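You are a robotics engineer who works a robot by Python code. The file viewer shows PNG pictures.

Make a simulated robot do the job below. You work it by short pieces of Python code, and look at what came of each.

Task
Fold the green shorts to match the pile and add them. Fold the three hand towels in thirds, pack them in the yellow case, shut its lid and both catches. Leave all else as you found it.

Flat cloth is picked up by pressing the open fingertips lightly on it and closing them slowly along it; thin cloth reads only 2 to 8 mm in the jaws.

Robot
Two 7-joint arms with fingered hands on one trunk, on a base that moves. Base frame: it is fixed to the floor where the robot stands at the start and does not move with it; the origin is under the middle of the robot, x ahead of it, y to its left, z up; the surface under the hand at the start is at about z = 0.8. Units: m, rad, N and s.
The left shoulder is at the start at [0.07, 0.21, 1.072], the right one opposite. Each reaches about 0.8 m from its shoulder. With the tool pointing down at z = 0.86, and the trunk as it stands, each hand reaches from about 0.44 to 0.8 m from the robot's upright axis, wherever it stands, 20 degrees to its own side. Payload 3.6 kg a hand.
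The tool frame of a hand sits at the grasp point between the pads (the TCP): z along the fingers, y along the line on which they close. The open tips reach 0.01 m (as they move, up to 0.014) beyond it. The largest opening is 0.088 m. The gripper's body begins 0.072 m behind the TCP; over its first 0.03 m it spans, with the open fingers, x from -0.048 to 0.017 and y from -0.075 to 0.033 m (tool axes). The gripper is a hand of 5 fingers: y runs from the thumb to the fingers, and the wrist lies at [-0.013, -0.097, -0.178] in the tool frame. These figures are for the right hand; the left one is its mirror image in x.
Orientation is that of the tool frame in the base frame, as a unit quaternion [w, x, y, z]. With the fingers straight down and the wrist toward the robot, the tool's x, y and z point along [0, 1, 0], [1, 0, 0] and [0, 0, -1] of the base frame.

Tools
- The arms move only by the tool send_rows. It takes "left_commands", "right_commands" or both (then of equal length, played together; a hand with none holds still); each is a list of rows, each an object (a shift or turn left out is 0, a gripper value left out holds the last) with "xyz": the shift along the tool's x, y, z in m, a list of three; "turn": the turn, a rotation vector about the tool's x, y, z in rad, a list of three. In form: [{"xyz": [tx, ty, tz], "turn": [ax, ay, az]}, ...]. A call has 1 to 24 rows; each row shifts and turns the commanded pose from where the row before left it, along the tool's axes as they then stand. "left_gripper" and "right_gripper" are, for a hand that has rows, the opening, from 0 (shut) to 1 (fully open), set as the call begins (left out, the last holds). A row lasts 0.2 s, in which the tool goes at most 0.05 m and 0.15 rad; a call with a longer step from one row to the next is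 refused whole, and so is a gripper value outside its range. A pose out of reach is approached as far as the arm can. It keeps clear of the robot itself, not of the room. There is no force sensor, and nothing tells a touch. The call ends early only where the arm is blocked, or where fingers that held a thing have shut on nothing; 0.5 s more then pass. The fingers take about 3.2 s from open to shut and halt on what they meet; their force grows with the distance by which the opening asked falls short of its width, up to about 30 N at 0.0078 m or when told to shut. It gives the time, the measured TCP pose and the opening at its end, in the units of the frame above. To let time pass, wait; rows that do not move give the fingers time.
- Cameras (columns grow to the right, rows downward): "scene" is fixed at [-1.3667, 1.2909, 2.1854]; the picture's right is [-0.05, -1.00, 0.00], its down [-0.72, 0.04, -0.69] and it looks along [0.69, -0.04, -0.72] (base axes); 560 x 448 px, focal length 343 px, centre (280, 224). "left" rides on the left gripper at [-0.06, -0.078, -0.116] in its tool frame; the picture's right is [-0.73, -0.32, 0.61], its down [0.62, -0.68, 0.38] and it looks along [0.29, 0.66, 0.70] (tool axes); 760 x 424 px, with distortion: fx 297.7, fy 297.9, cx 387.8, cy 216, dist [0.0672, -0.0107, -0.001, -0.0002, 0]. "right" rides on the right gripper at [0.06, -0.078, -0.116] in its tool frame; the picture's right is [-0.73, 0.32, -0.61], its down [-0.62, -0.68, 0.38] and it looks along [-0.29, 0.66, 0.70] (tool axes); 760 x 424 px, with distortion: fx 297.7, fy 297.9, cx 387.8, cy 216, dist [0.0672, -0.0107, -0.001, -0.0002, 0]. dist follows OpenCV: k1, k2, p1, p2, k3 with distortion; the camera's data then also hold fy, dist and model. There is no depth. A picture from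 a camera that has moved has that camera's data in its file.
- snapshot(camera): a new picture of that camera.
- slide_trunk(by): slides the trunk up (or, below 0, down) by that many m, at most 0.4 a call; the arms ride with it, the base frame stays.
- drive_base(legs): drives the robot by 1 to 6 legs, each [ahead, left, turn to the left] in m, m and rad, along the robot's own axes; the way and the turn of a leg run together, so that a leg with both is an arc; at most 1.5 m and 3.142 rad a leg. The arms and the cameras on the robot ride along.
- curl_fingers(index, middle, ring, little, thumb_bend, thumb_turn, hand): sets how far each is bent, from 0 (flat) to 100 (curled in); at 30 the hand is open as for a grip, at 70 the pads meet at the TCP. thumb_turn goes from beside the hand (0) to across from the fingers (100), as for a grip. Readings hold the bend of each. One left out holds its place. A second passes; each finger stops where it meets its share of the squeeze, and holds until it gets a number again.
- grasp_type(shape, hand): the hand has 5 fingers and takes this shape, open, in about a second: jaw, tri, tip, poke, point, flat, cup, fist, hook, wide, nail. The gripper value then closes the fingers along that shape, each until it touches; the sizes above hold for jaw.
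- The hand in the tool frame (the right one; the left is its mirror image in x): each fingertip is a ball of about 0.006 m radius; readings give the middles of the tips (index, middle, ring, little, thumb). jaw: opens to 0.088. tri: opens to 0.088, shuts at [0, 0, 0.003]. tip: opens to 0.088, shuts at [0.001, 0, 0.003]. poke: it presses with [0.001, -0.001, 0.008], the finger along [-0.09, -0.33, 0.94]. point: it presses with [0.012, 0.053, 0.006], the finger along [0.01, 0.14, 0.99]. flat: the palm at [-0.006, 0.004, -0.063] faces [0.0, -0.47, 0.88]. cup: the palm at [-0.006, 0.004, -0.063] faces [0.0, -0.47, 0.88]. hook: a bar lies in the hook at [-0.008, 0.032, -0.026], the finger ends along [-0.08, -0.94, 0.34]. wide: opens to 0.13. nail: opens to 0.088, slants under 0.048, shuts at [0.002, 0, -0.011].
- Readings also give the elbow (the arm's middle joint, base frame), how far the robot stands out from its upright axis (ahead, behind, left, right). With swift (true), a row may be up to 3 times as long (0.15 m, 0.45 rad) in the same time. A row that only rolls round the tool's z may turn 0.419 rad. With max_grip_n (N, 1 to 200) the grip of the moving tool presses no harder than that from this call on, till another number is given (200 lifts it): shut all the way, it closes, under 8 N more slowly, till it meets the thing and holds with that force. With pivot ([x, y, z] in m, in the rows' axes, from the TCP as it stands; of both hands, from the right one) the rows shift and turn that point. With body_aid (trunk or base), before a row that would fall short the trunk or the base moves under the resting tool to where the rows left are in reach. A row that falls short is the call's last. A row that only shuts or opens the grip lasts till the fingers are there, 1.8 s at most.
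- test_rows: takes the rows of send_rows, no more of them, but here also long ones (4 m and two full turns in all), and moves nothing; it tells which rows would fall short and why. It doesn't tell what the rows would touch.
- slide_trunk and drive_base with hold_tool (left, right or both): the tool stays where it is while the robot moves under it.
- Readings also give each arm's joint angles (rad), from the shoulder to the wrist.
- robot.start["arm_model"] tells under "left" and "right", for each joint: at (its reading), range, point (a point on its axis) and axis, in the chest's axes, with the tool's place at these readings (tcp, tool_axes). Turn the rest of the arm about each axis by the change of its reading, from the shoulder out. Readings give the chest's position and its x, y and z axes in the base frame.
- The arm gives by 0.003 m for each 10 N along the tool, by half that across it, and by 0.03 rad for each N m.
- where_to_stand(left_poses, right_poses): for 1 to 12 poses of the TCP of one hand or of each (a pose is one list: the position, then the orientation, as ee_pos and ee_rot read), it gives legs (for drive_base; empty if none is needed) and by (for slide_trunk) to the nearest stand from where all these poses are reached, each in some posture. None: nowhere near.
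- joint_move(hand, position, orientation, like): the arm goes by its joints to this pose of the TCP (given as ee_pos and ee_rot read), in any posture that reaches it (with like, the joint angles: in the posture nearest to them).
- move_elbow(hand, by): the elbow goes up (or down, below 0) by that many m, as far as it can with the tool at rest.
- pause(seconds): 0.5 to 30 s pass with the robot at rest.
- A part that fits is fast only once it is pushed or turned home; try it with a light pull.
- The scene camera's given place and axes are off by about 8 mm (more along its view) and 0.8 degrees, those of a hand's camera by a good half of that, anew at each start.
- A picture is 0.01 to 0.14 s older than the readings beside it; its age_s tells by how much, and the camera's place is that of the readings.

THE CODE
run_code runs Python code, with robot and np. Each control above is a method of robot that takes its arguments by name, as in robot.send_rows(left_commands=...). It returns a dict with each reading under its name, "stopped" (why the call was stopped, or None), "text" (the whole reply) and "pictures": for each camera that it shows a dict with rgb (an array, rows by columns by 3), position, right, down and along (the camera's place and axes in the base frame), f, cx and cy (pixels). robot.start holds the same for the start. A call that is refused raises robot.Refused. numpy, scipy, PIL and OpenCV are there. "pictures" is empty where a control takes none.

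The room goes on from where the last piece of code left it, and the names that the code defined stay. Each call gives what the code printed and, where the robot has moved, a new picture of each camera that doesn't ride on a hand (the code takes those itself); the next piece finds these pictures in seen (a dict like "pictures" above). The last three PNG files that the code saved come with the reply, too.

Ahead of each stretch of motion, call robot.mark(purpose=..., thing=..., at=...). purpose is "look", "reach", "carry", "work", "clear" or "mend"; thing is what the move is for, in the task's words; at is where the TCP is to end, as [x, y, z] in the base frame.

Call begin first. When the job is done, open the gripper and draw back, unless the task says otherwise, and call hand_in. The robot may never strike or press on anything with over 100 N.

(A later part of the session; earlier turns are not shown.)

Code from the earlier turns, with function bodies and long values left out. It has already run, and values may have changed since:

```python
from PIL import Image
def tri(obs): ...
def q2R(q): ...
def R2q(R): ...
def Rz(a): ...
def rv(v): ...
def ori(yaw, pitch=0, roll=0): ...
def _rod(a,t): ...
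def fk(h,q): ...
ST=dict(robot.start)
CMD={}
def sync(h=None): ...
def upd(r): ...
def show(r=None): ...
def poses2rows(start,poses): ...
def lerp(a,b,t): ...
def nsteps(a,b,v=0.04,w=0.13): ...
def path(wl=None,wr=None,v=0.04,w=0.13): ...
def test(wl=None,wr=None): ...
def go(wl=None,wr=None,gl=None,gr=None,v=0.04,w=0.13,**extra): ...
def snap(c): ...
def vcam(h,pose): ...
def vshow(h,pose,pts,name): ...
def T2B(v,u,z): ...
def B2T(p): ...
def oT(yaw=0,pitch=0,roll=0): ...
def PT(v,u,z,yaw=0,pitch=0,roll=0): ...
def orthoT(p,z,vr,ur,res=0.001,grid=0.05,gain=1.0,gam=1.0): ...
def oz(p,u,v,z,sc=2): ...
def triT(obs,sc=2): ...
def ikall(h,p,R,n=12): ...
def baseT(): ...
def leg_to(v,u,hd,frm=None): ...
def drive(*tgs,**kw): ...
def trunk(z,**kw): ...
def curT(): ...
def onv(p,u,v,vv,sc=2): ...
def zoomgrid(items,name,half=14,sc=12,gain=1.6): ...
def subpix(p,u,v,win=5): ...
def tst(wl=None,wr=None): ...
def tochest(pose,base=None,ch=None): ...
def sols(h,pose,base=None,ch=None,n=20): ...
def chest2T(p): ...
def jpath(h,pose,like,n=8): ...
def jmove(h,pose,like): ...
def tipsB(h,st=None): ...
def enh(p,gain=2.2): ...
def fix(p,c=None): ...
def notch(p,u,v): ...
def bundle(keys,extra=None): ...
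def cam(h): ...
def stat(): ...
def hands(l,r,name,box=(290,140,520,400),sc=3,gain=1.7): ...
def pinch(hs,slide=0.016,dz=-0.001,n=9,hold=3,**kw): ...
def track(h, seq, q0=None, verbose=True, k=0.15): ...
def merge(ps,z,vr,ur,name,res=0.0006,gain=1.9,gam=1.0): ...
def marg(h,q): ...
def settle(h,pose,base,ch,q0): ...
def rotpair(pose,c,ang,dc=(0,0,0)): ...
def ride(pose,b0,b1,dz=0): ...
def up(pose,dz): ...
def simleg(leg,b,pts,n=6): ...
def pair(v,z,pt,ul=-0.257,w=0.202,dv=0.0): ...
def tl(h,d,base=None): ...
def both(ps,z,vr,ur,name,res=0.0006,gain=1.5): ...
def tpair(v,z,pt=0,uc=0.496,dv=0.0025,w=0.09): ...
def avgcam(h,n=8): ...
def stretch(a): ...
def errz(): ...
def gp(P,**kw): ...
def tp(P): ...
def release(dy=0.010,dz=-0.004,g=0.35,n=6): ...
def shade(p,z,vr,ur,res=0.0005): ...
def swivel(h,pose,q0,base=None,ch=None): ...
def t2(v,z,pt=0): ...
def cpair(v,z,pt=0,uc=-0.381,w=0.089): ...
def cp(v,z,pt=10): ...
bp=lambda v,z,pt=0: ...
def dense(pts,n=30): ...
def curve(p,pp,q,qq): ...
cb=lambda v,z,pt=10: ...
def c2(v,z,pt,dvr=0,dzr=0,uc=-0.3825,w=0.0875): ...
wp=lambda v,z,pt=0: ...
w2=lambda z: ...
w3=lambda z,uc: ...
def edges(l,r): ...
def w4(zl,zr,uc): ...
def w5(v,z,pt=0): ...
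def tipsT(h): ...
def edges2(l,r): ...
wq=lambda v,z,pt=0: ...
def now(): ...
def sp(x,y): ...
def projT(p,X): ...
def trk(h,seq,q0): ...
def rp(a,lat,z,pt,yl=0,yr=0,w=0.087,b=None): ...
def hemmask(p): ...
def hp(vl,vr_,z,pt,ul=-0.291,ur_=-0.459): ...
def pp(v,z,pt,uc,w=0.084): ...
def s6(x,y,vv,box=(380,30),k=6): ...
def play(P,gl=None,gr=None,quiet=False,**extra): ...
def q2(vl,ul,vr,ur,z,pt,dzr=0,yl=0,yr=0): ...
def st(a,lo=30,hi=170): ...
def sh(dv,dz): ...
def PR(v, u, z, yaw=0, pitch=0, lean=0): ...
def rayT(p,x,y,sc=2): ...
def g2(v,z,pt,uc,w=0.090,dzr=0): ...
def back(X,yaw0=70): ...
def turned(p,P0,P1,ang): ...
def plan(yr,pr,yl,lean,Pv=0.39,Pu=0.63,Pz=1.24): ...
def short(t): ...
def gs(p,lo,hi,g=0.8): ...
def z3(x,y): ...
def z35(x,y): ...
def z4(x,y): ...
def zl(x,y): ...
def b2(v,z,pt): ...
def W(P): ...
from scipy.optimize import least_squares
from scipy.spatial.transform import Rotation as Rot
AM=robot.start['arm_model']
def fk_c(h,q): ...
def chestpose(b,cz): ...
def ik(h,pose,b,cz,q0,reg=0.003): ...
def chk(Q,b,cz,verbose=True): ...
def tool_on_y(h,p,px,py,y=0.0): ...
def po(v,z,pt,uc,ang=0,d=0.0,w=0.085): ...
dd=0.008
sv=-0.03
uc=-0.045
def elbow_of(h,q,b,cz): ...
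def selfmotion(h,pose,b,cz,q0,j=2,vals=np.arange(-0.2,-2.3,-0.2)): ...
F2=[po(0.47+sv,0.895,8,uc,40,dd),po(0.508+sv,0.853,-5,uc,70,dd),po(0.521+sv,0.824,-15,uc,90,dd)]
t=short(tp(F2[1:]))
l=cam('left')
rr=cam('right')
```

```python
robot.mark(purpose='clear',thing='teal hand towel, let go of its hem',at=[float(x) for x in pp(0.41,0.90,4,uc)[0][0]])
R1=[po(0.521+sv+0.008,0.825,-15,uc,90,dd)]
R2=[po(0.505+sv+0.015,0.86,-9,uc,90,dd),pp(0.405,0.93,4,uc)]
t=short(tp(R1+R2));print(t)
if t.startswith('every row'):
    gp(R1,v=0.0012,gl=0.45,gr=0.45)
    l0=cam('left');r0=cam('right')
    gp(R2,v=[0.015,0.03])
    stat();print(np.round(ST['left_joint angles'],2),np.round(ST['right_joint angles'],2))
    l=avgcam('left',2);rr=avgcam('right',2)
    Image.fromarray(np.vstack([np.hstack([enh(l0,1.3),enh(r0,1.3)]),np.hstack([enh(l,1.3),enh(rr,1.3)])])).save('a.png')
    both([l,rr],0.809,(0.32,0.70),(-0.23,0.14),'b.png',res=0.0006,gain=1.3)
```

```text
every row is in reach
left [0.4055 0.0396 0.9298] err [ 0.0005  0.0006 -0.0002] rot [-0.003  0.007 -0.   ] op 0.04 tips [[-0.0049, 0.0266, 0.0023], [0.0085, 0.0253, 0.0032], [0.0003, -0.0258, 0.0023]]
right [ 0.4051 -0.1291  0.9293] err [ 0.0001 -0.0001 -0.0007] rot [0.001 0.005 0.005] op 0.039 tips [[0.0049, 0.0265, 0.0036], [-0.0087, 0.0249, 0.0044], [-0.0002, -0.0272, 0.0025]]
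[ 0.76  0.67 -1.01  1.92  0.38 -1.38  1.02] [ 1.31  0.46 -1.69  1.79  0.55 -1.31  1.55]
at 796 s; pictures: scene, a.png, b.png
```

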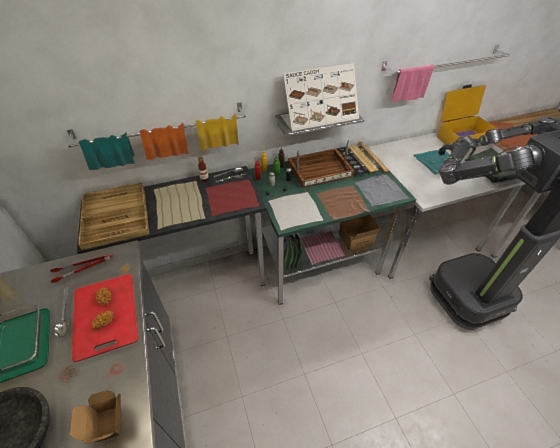

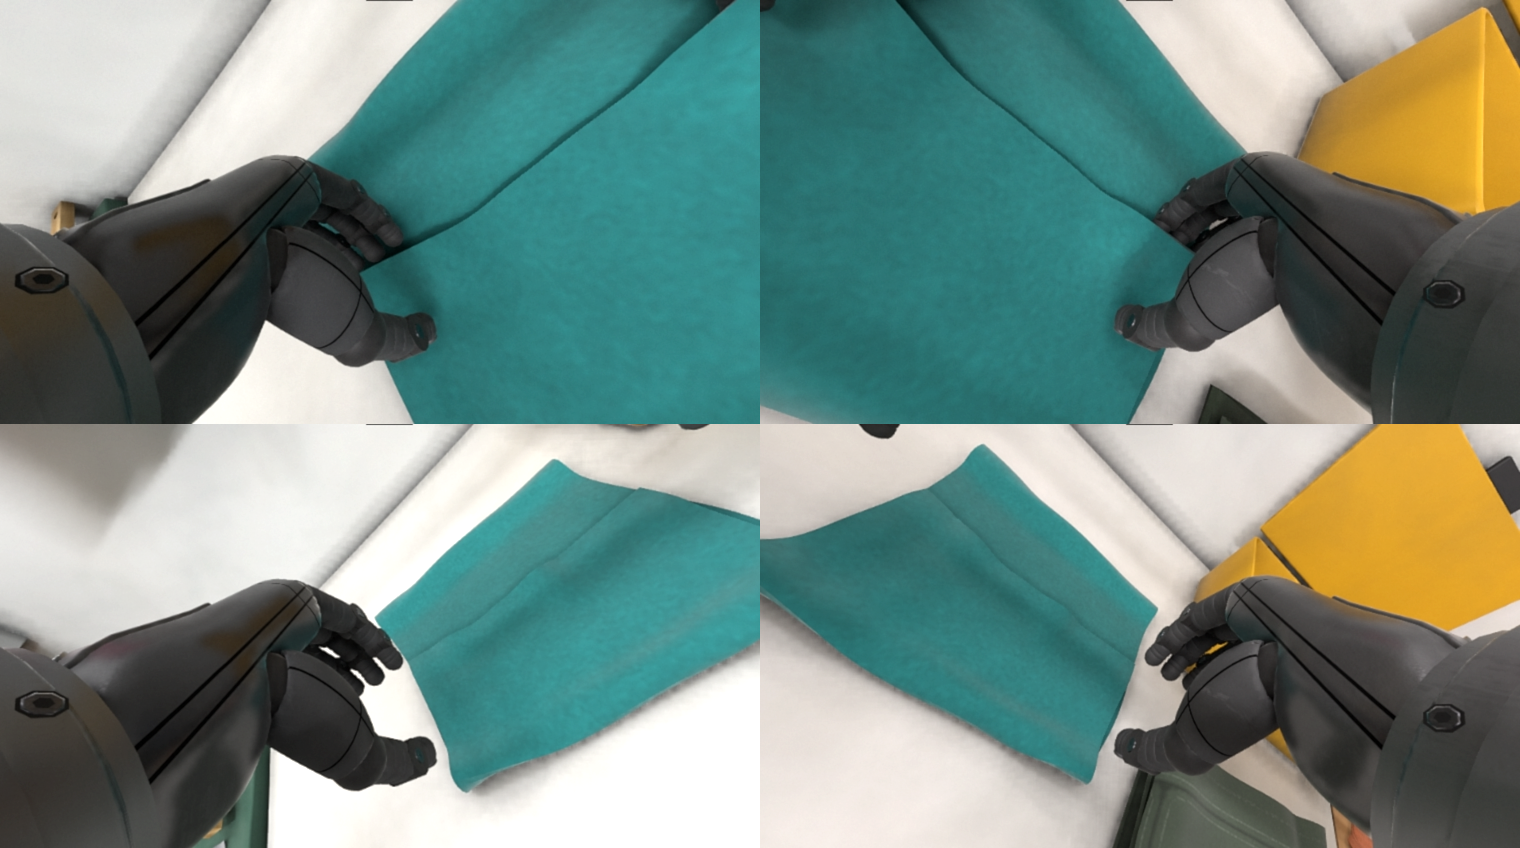

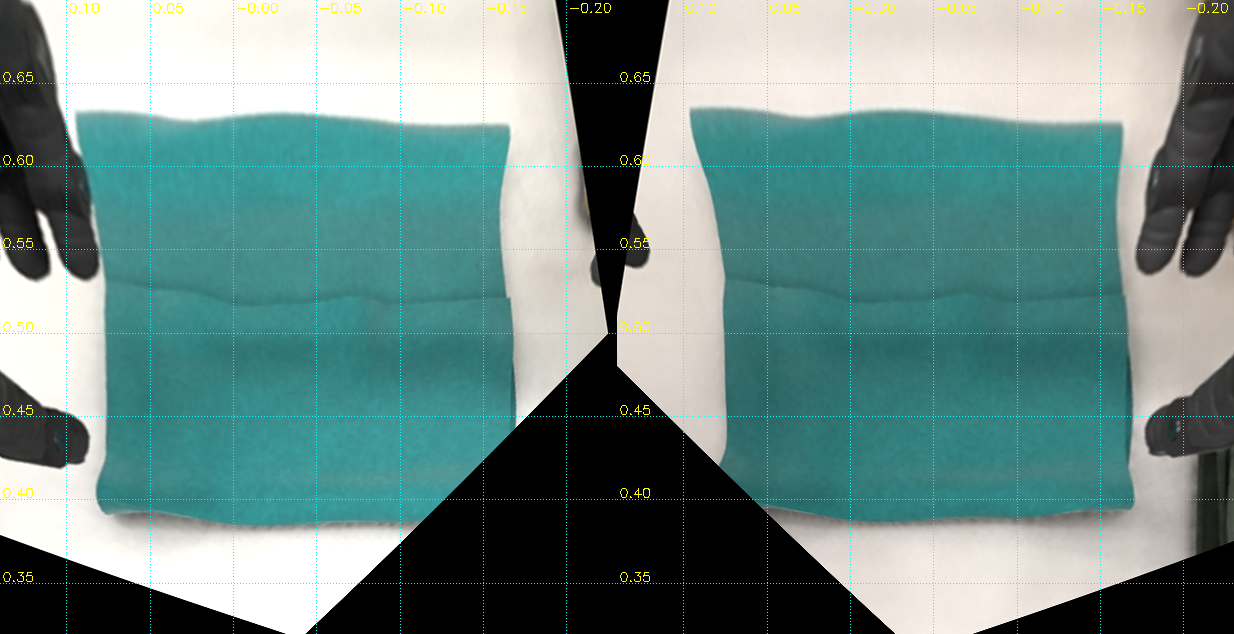

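```python
robot.mark(purpose='reach',thing='teal hand towel, its fold',at=[float(x) for x in pp(0.402,0.8135,4,-0.046)[0][0]])
r=upd(robot.move_elbow(hand='left',by=0.12))
print(np.round(ST['left_joint angles'],2))
P=[pp(0.402,0.835,4,-0.046),pp(0.402,0.8135,4,-0.046)]
t=short(tp(P));print(t)
if t.startswith('every row'):
    gp(P,v=[0.03,0.007])
stat();print(np.round(ST['left_joint angles'],2),np.round(ST['right_joint angles'],2))
l=cam('left');rr=cam('right')
hands(l,rr,'a.png',gain=1.3)
```

```text
[ 1.35  0.76 -1.74  1.92  0.56 -1.16  1.46]
every row is in reach
left [0.4022 0.0385 0.8142] err [0.0002 0.0005 0.0007] rot [-0.004  0.008 -0.   ] op 0.04 tips [[-0.0049, 0.0266, 0.0023], [0.0097, 0.0257, 0.0027], [0.0003, -0.0258, 0.0023]]
right [ 0.4021 -0.1302  0.8144] err [ 0.0001 -0.0002  0.0009] rot [-0.004 -0.002  0.005] op 0.039 tips [[0.0049, 0.0265, 0.0036], [-0.0087, 0.0249, 0.0044], [-0.0002, -0.0272, 0.0025]]
[ 1.13  0.65 -1.81  1.68  0.31 -1.    1.58] [ 1.1   0.38 -1.77  1.56  0.33 -1.14  1.62]
at 799 s; pictures: scene, a.png
```

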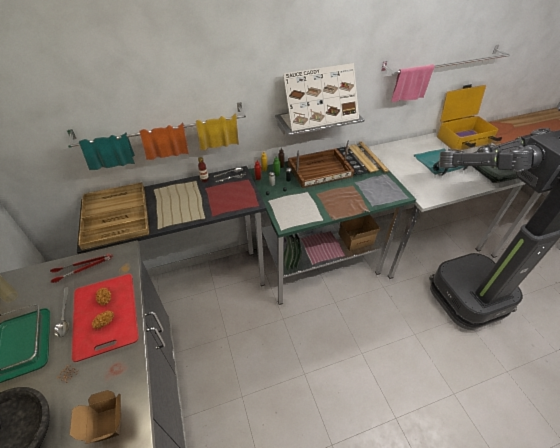

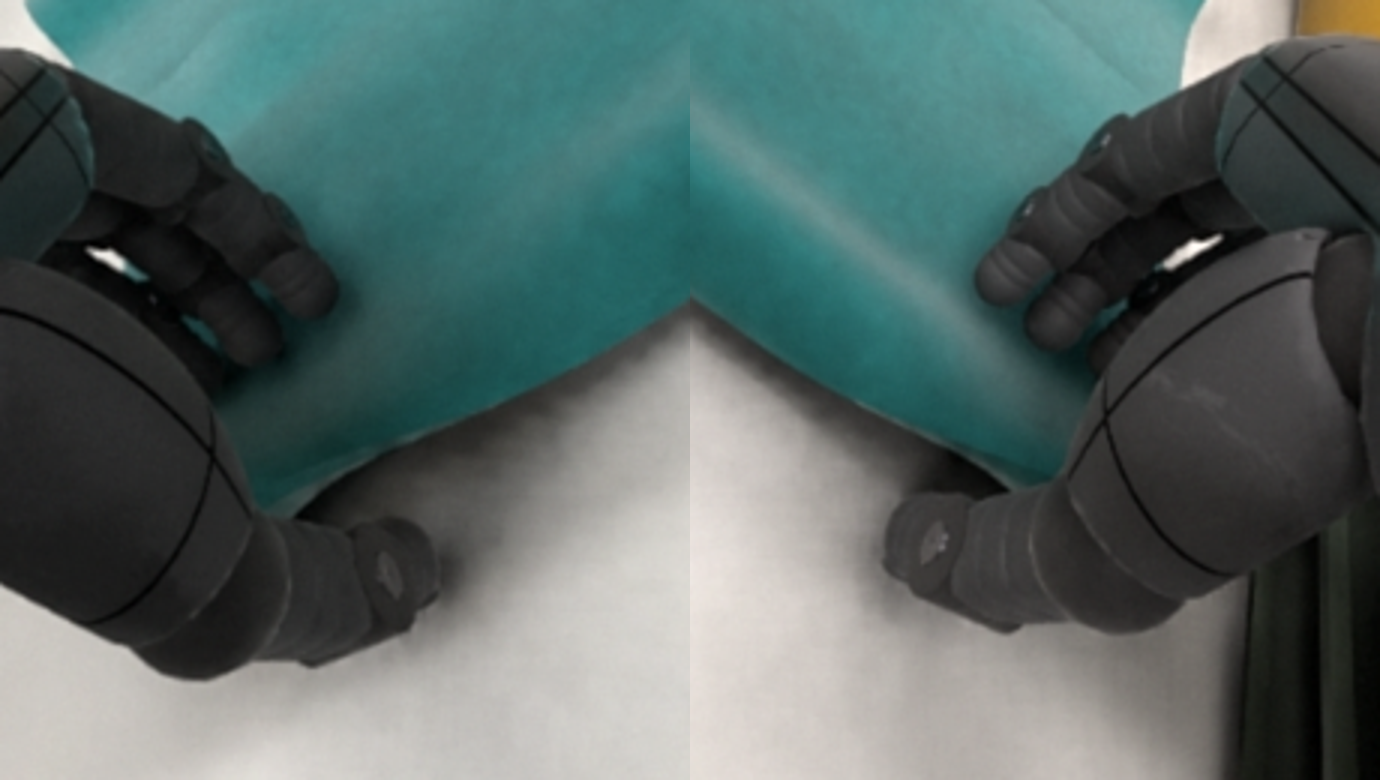

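```python
robot.mark(purpose='work',thing='teal hand towel, pinch its first fold',at=[float(x) for x in CMD['left'][0]])
pinch(['left','right'],slide=0,dz=0.001,n=10,hold=3,max_grip_n=14)
stat()
l=cam('left');rr=cam('right')
hands(l,rr,'a.png',gain=1.4)
both([l,rr],0.808,(0.34,0.68),(-0.21,0.12),'b.png',res=0.0005,gain=1.3)
```

```text
left [0.4025 0.0385 0.8155] err [0.0005 0.0005 0.001 ] rot [-0.001  0.009 -0.   ] op 0.0 tips [[-0.0032, 0.0035, 0.0045], [0.0103, 0.0056, 0.0031], [0.0006, -0.0104, 0.0032]]
right [ 0.4023 -0.1295  0.8158] err [0.0003 0.0005 0.0013] rot [-0.003 -0.     0.005] op 0.0 tips [[0.0062, 0.0026, 0.0041], [-0.0102, 0.0034, 0.0027], [0.0005, -0.0101, 0.004]]
at 804 s; pictures: scene, a.png, b.png
```

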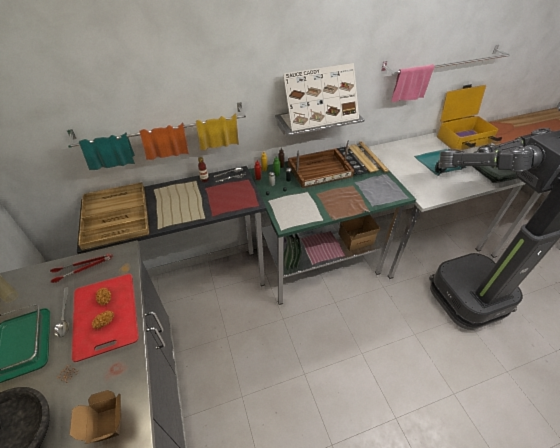

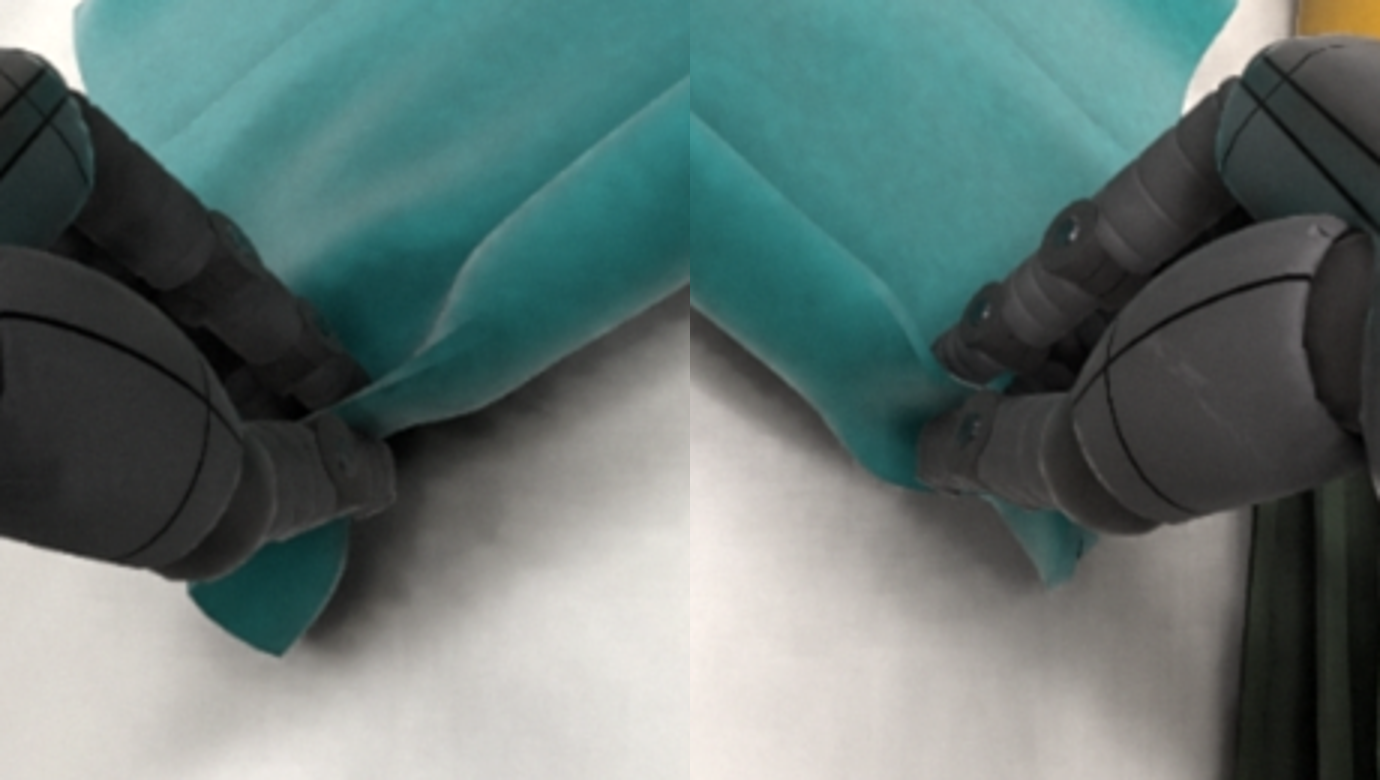

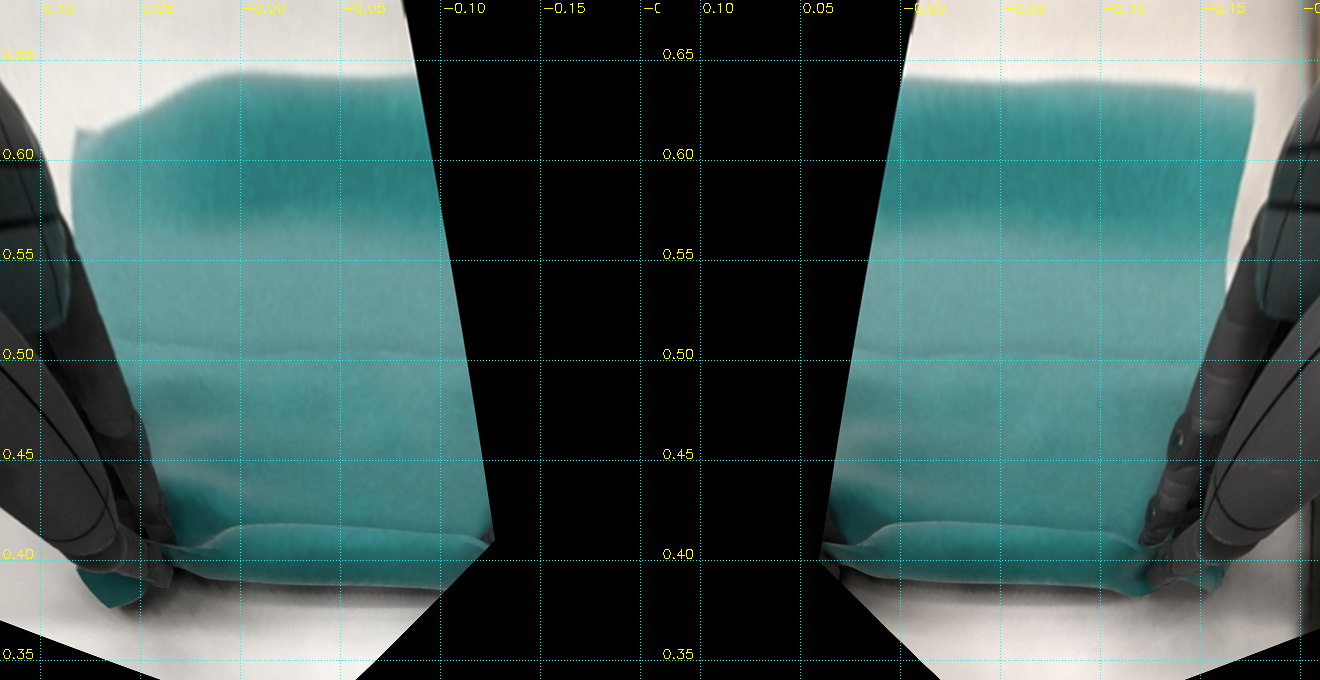

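```python
P=[pp(0.42,0.88,6,-0.046),pp(0.46,1.0,10,-0.05),pp(0.475,1.12,12,-0.065)]
t=short(tp(P));print(t)
robot.mark(purpose='carry',thing='teal hand towel to the yellow case',at=[float(x) for x in P[-1][0][0]])
if t.startswith('every row'):
    gp(P,v=[0.018,0.028,0.026])
    stat()
    l=cam('left');rr=cam('right')
    Image.fromarray(np.hstack([enh(l,1.4),enh(rr,1.4)])).save('a.png')
    s=snap('scene');Image.fromarray(s['rgb']).crop((400,90,520,190)).resize((1080,900),Image.BICUBIC).save('b.png')
```

```text
every row is in reach
left [0.4754 0.0175 1.1199] err [ 0.0004 -0.0015 -0.0001] rot [-0.002  0.007  0.003] op 0.0 tips [[-0.003, 0.0043, 0.0044], [0.0103, 0.0056, 0.0031], [0.0014, -0.0084, 0.0022]]
right [ 0.4745 -0.149   1.1199] err [-0.0005 -0.     -0.0001] rot [-0.001 -0.002  0.005] op 0.0 tips [[0.0062, 0.0026, 0.0041], [-0.0102, 0.0034, 0.0027], [0.0005, -0.0101, 0.004]]
at 809 s; pictures: scene, a.png, b.png
```

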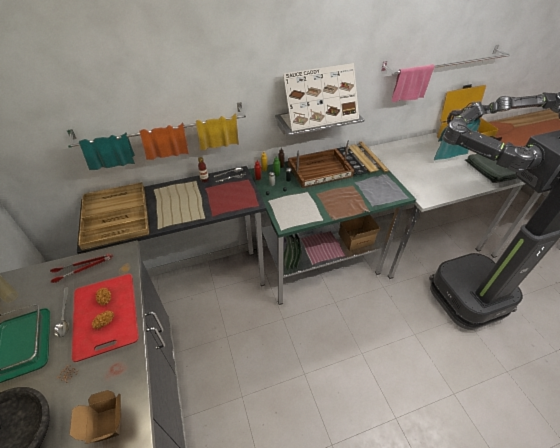

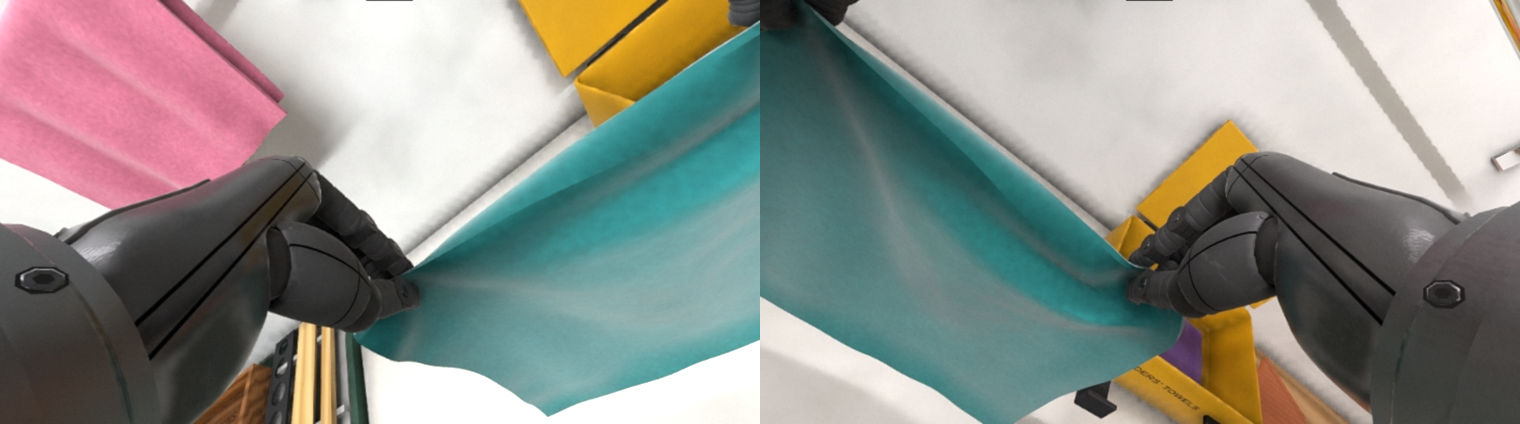

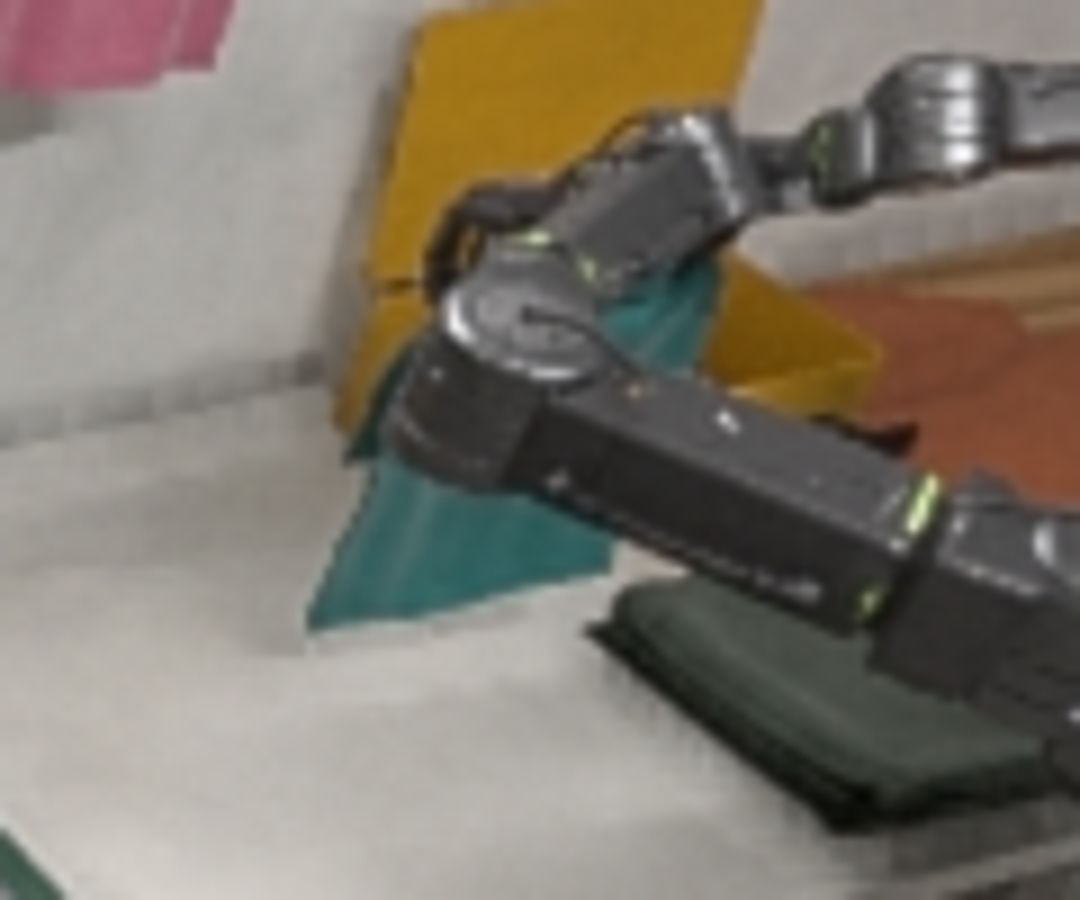

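```python
def sb(s,x,y,vv): return np.round(onv(s,x*2,y*2,vv)+np.array([0,-0.033,0.013]),3)
for vv in (0.46,0.47,0.48,0.49):
    print(vv,'long L cam',onv(l,548*2,416*2,vv),'scene longL',sb(s,400+305/9,90+632/9,vv),'scene longR',sb(s,400+611/9,90+570/9,vv),'scene short',sb(s,400+343/9,90+462/9,vv))
for z in(0.85,0.865,0.88): print(z,oz(l,548*2,416*2,z),oz(rr,240*2,430*2,z))
```

```text
0.46 long L cam [0.46  0.044 0.897] scene longL [0.46  0.039 0.863] scene longR [ 0.46  -0.231  0.857] scene short [0.46  0.065 1.011]
0.47 long L cam [0.47  0.055 0.859] scene longL [0.47  0.029 0.853] scene longR [ 0.47  -0.244  0.847] scene short [0.47  0.054 1.002]
0.48 long L cam [0.48  0.065 0.821] scene longL [0.48  0.018 0.844] scene longR [ 0.48  -0.256  0.838] scene short [0.48  0.044 0.994]
0.49 long L cam [0.49  0.075 0.783] scene longL [0.49  0.007 0.835] scene longR [ 0.49  -0.269  0.829] scene short [0.49  0.033 0.986]
0.85 [0.4723 0.0569 0.85  ] [ 0.4576 -0.198   0.85  ]
0.865 [0.4683 0.0528 0.865 ] [ 0.454  -0.1934  0.865 ]
0.88 [0.4644 0.0488 0.88  ] [ 0.4505 -0.1889  0.88  ]
at 809 s; pictures: none, as the robot has not moved
```

```python
P=[rp(0.575,-0.06,1.195,30,w=0.084),rp(0.555,-0.163,1.21,37,w=0.084)]
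t=short(tp(P));print(t)
UCC=-0.376
robot.mark(purpose='carry',thing='teal hand towel into the yellow case',at=[float(x) for x in pp(0.74,1.10,12,UCC)[0][0]])
if t.startswith('every row'):
    gp(P,v=0.025)
    drive((0.09,-0.213,0))
    stat()
    Q=[pp(0.705,1.185,30,UCC),pp(0.735,1.135,20,UCC),pp(0.74,1.10,12,UCC)]
    t=short(tp(Q));print(t)
    if t.startswith('every row'):
        gp(Q,v=[0.02,0.018,0.012])
        stat()
        l=avgcam('left',2);rr=avgcam('right',2)
        Image.fromarray(np.hstack([enh(l,1.6),enh(rr,1.6)])).save('a.png')
        both([l,rr],0.84,(0.60,0.82),(-0.56,-0.20),'b.png',res=0.0005,gain=1.8)
print(np.round(ST['left_joint angles'],2),np.round(ST['right_joint angles'],2))
```

```text
every row is in reach
legs [[ 0.231 -0.117  0.001]] now [ 0.0889 -0.2145  0.0845] None
left [ 0.642  -0.2931  1.209 ] err [0. 0. 0.] rot [0. 0. 0.] op 0.0 tips [[-0.0042, 0.0041, 0.0042], [0.0102, 0.0065, 0.0037], [-0.0001, -0.0093, 0.0025]]
right [ 0.6409 -0.4598  1.2095] err [0. 0. 0.] rot [0. 0. 0.] op 0.0 tips [[0.0062, 0.0026, 0.0041], [-0.01, 0.0039, 0.0039], [-0.0004, -0.0099, 0.0032]]
every row is in reach
left [ 0.7408 -0.2905  1.0998] err [ 0.0008  0.0015 -0.0002] rot [-0.002 -0.003 -0.002] op 0.0 tips [[-0.0042, 0.0041, 0.0042], [0.0103, 0.0059, 0.0036], [-0.0001, -0.0093, 0.0025]]
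right [ 0.7406 -0.4601  1.0992] err [ 0.0006 -0.0001 -0.0008] rot [-0.001  0.001 -0.   ] op 0.0 tips [[0.0062, 0.0026, 0.0041], [-0.0097, 0.0031, 0.0042], [-0.0004, -0.0101, 0.0042]]
[ 1.91 -0.02 -2.03  1.24  1.15 -1.03  1.51] [ 1.85  0.89 -1.9   1.66  1.01 -0.87  1.05]
at 821 s; pictures: scene, a.png, b.png
```

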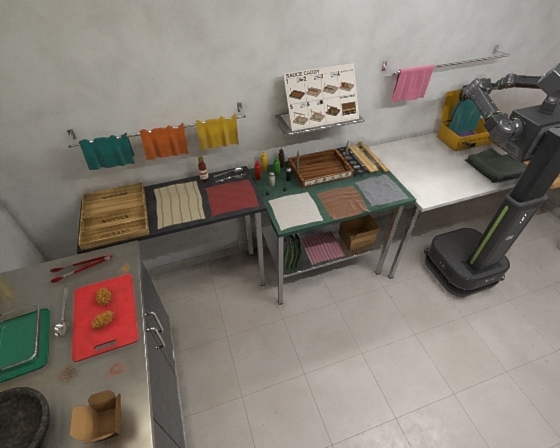

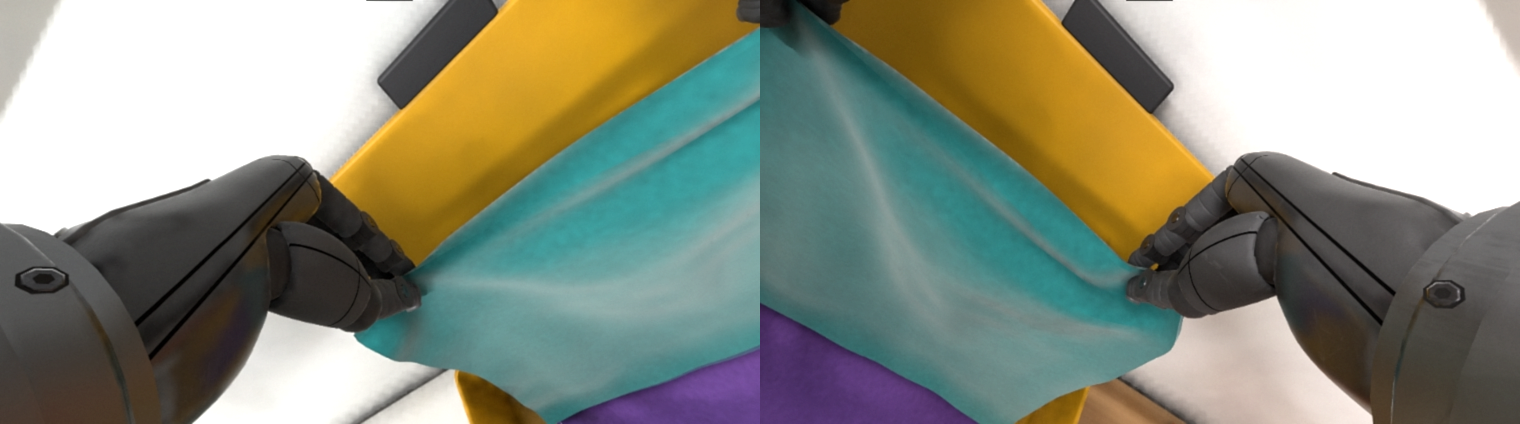

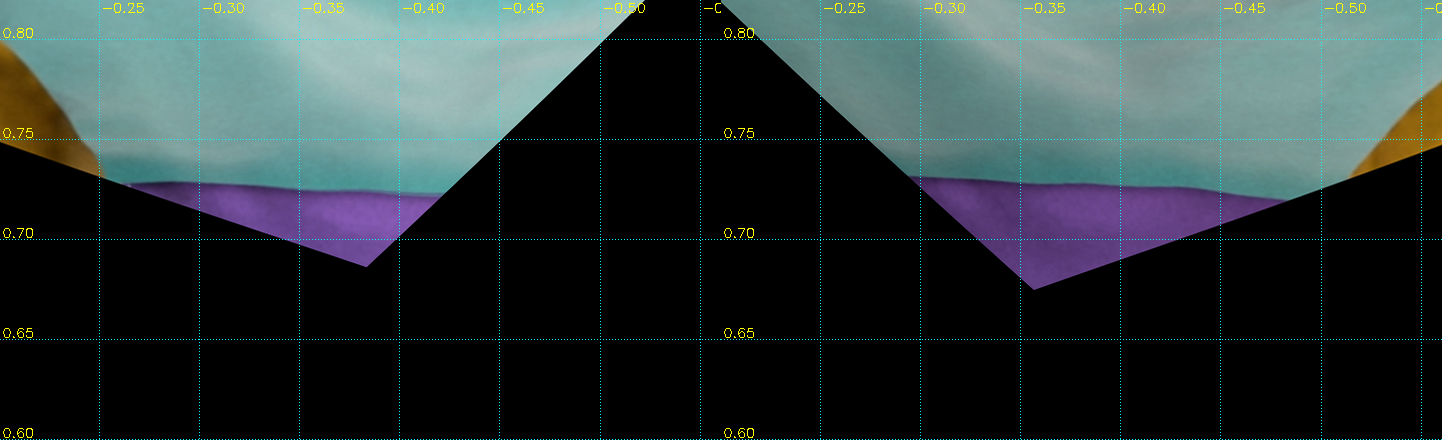

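```python
Q=[pp(0.746,1.118,10,UCC)]
t=short(tp(Q));print(t)
if t.startswith('every row'):
    gp(Q,v=0.007)
    l=avgcam('left',2);rr=avgcam('right',2)
    Image.fromarray(np.hstack([enh(l,1.6),enh(rr,1.6)])).save('a.png')
    both([l,rr],0.85,(0.60,0.82),(-0.56,-0.20),'b.png',res=0.0005,gain=1.8)
```

```text
every row is in reach
at 823 s; pictures: scene, a.png, b.png
```

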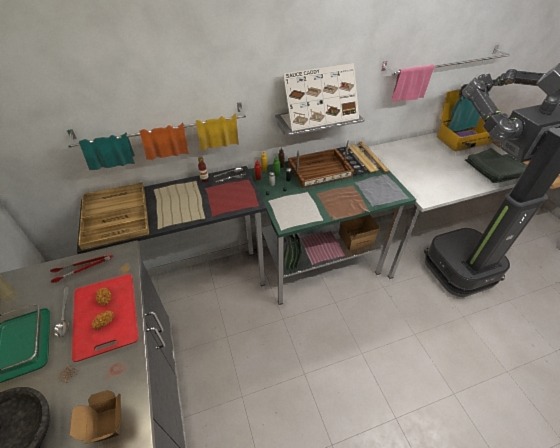

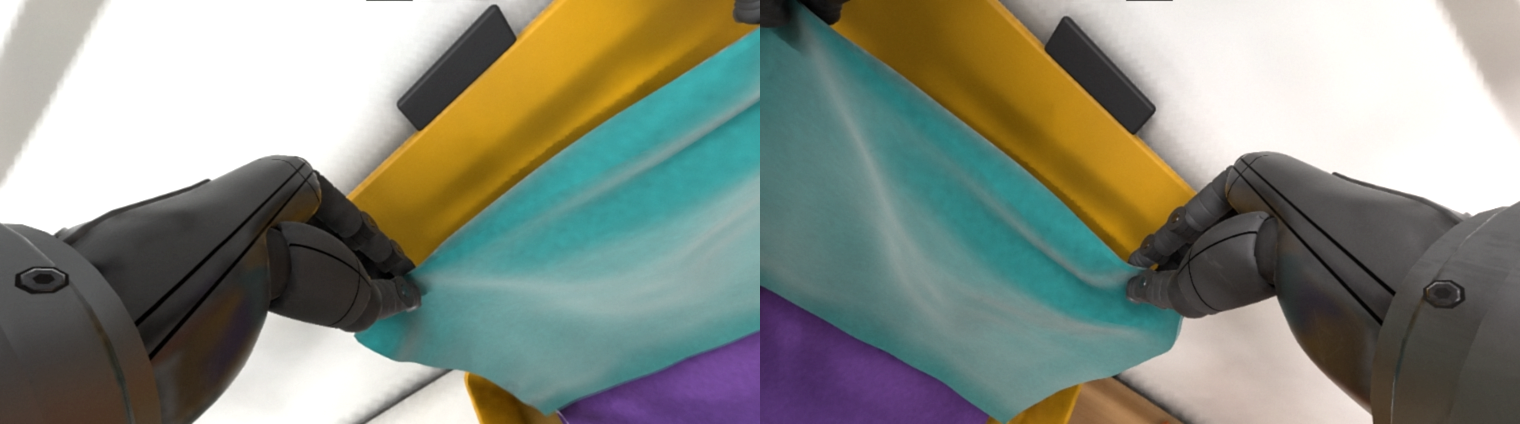

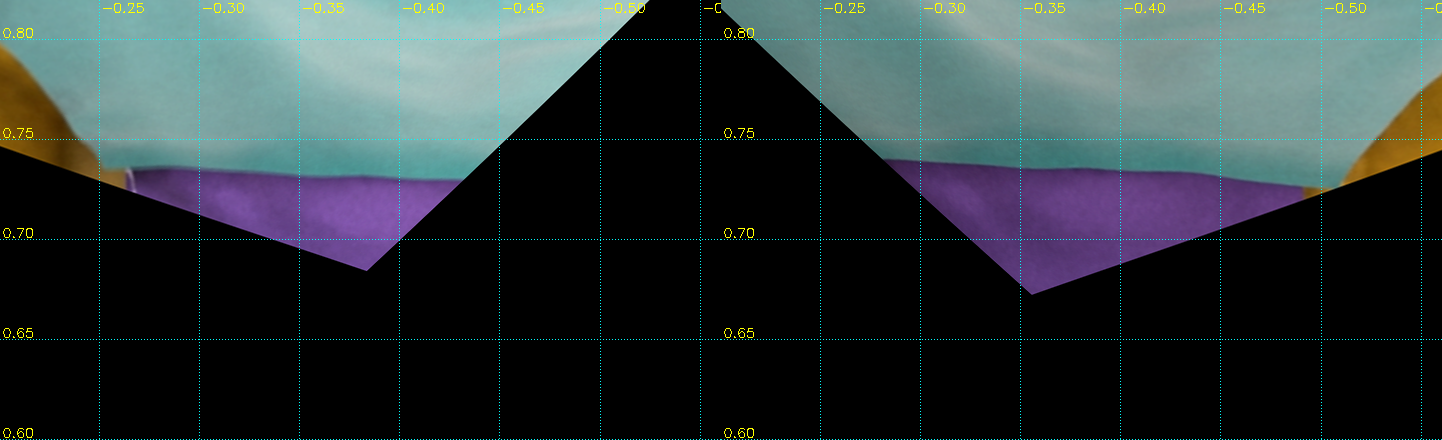

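```python
UCC=-0.375
robot.mark(purpose='work',thing='teal hand towel, fold in thirds in the case',at=[float(x) for x in pp(0.72,0.862,3,UCC)[0][0]])
Q=[pp(0.763,1.10,16,UCC),pp(0.763,1.086,16,UCC),pp(0.722,1.067,13,UCC),pp(0.66,1.02,10,UCC),pp(0.592,0.962,8,UCC)]
t=short(tp(Q));print(t)
if t.startswith('every row'):
    gp(Q,v=[0.008,0.005,0.011,0.016,0.014])
    stat()
    l=cam('left');rr=cam('right')
    Image.fromarray(np.hstack([enh(l,1.6),enh(rr,1.6)])).save('a.png')
    both([l,rr],0.833,(0.55,0.82),(-0.56,-0.20),'b.png',res=0.0005,gain=1.8)
```

```text
every row is in reach
left [ 0.5927 -0.2896  0.9611] err [ 0.0007  0.0014 -0.0009] rot [ 0.001  0.003 -0.002] op 0.0 tips [[-0.0042, 0.0041, 0.0042], [0.0103, 0.0059, 0.0036], [-0.0001, -0.0093, 0.0025]]
right [ 0.5928 -0.4584  0.961 ] err [ 0.0008  0.0006 -0.001 ] rot [ 0.006 -0.001  0.002] op 0.0 tips [[0.0062, 0.0026, 0.0041], [-0.0097, 0.0031, 0.0042], [-0.0004, -0.0101, 0.0042]]
at 829 s; pictures: scene, a.png, b.png
```

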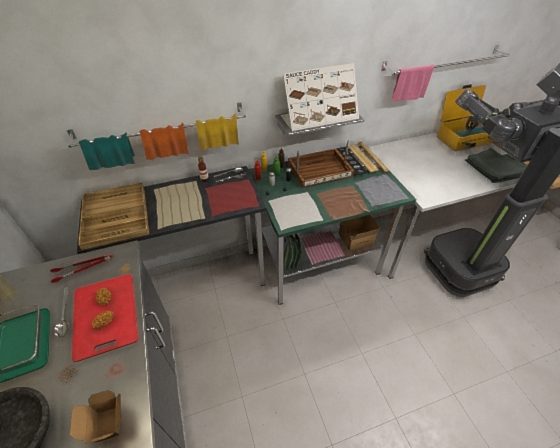

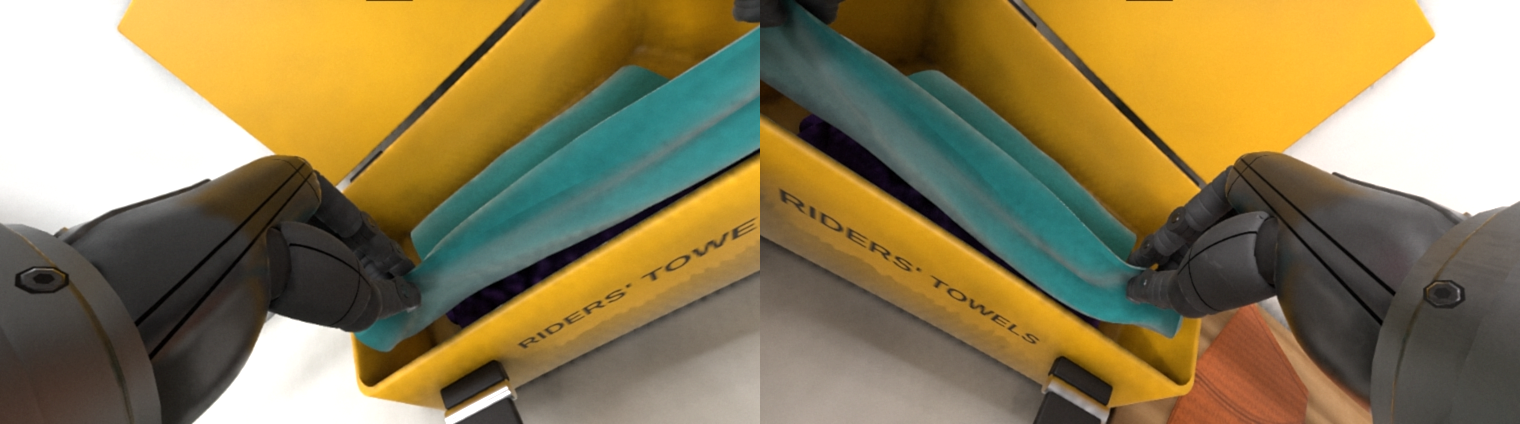

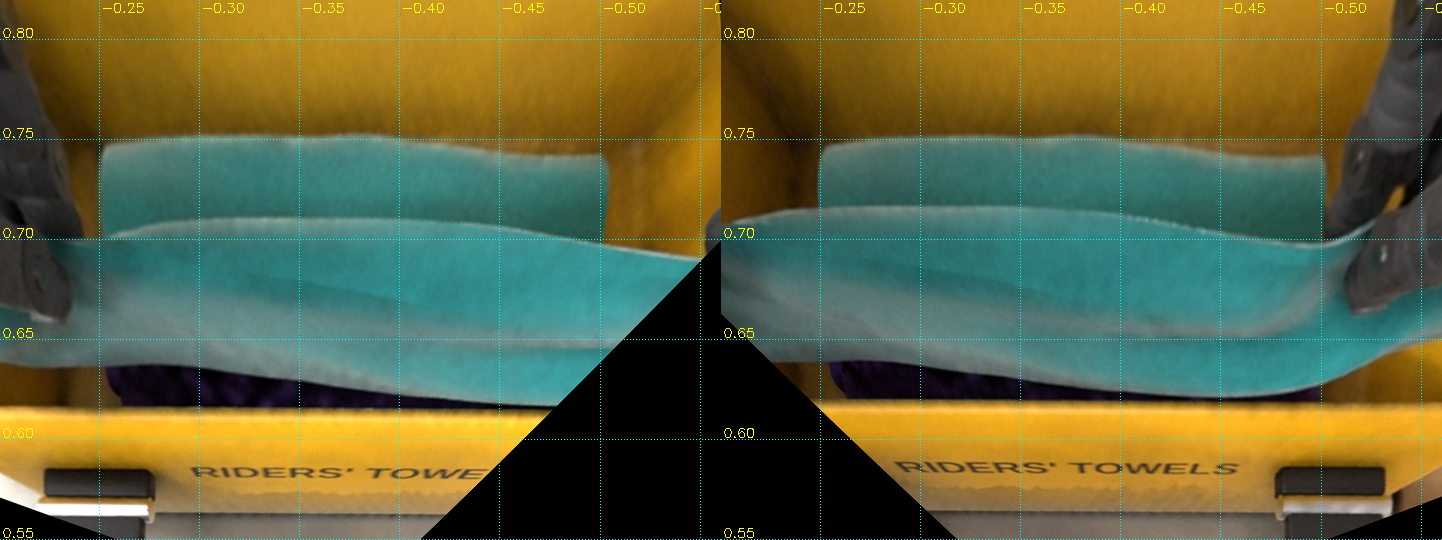

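```python
l=avgcam('left',4);rr=avgcam('right',4)
A=Image.fromarray(enh(l,2.2)).crop((390,30,700,290)).resize((930,780),Image.BICUBIC)
B=Image.fromarray(enh(rr,2.2)).crop((110,30,420,290)).resize((930,780),Image.BICUBIC)
Image.fromarray(np.hstack([np.array(A),np.array(B)])).save('a.png')
ss=np.mean([snap('scene')['rgb'].astype(float) for _ in range(4)],0).astype(np.uint8)
Image.fromarray(ss).crop((435,110,495,160)).resize((960,800),Image.BICUBIC).save('b.png')
print(triT([(l,625*2,66*2),(rr,372*2,232*2)]),triT([(l,412*2,233*2),(rr,178*2,71*2)]))
```

```text
(array([ 0.7078, -0.4806,  0.8654]), [0.0, 0.0]) (array([ 0.7405, -0.2554,  0.8372]), [0.0007, 0.0007])
at 829 s; pictures: a.png, b.png
```

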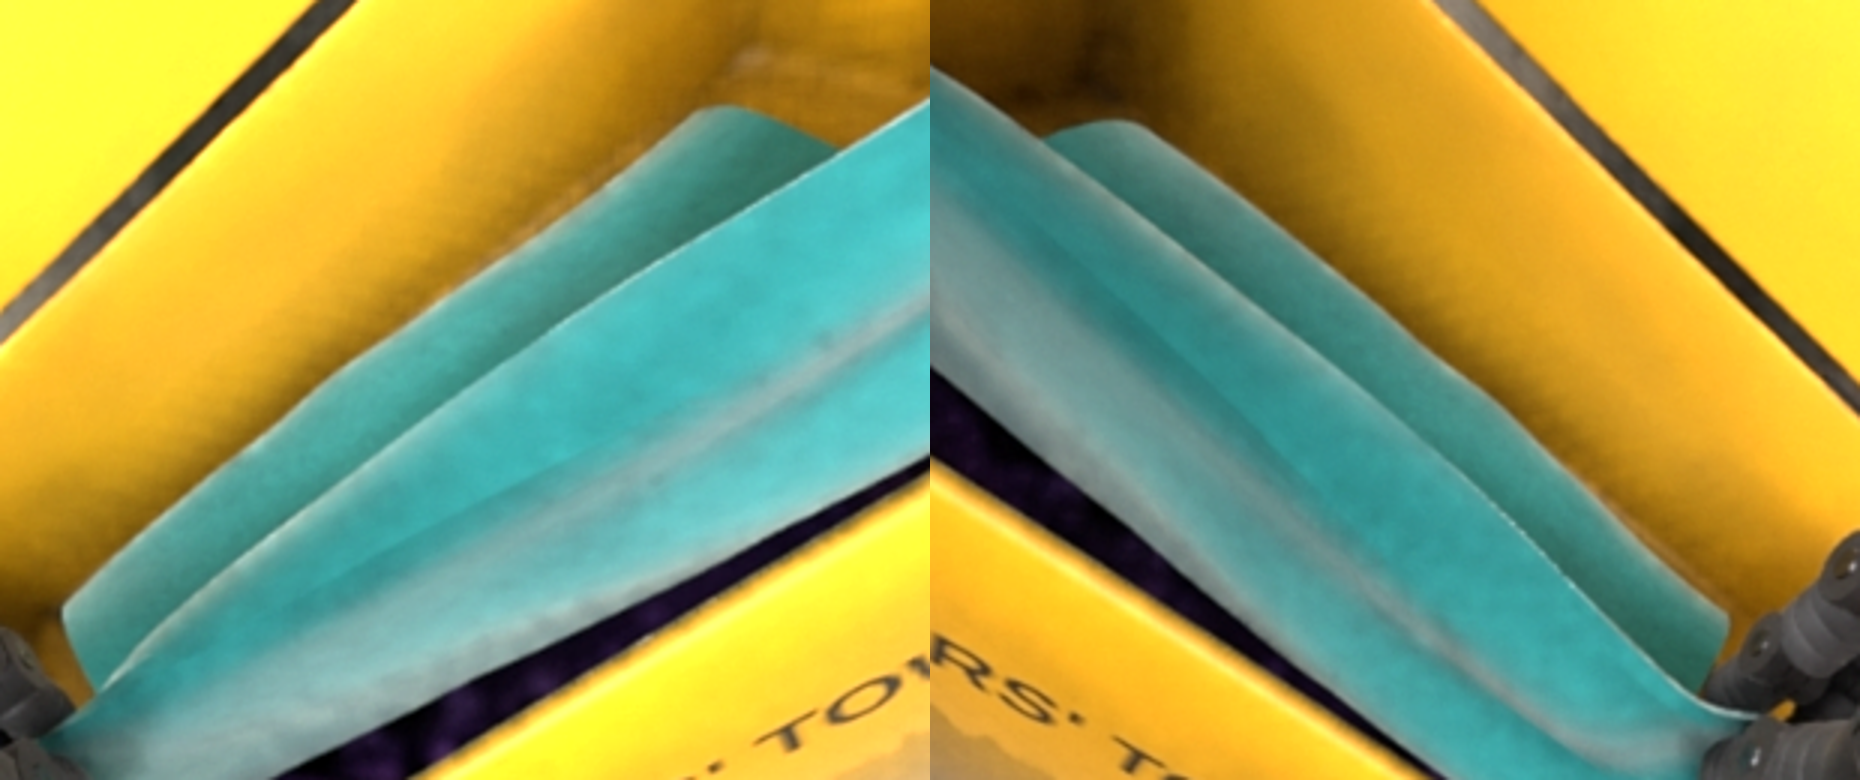

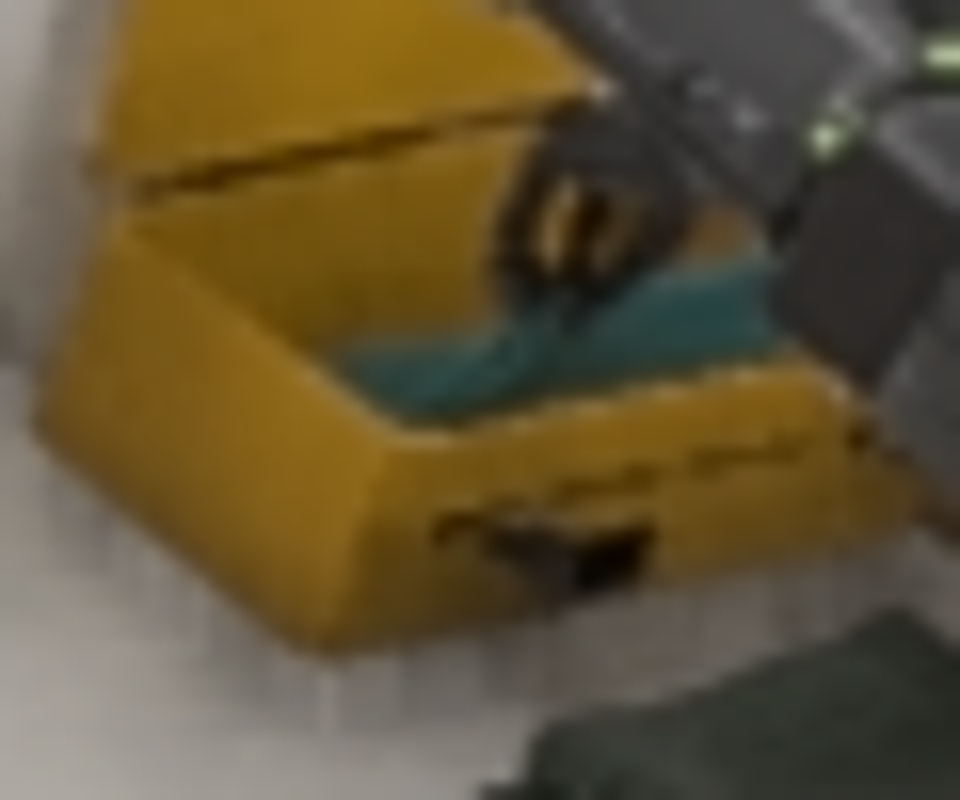

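```python
Q=[pp(0.572,0.97,10,UCC)]
t=short(tp(Q));print(t)
if t.startswith('every row'):
    gp(Q,v=0.006)
    l=avgcam('left',2);rr=avgcam('right',2)
    Image.fromarray(np.hstack([enh(l,1.8),enh(rr,1.8)])).save('a.png')
    both([l,rr],0.835,(0.55,0.82),(-0.56,-0.20),'b.png',res=0.0005,gain=1.8)
```

```text
every row is in reach
at 830 s; pictures: scene, a.png, b.png
```

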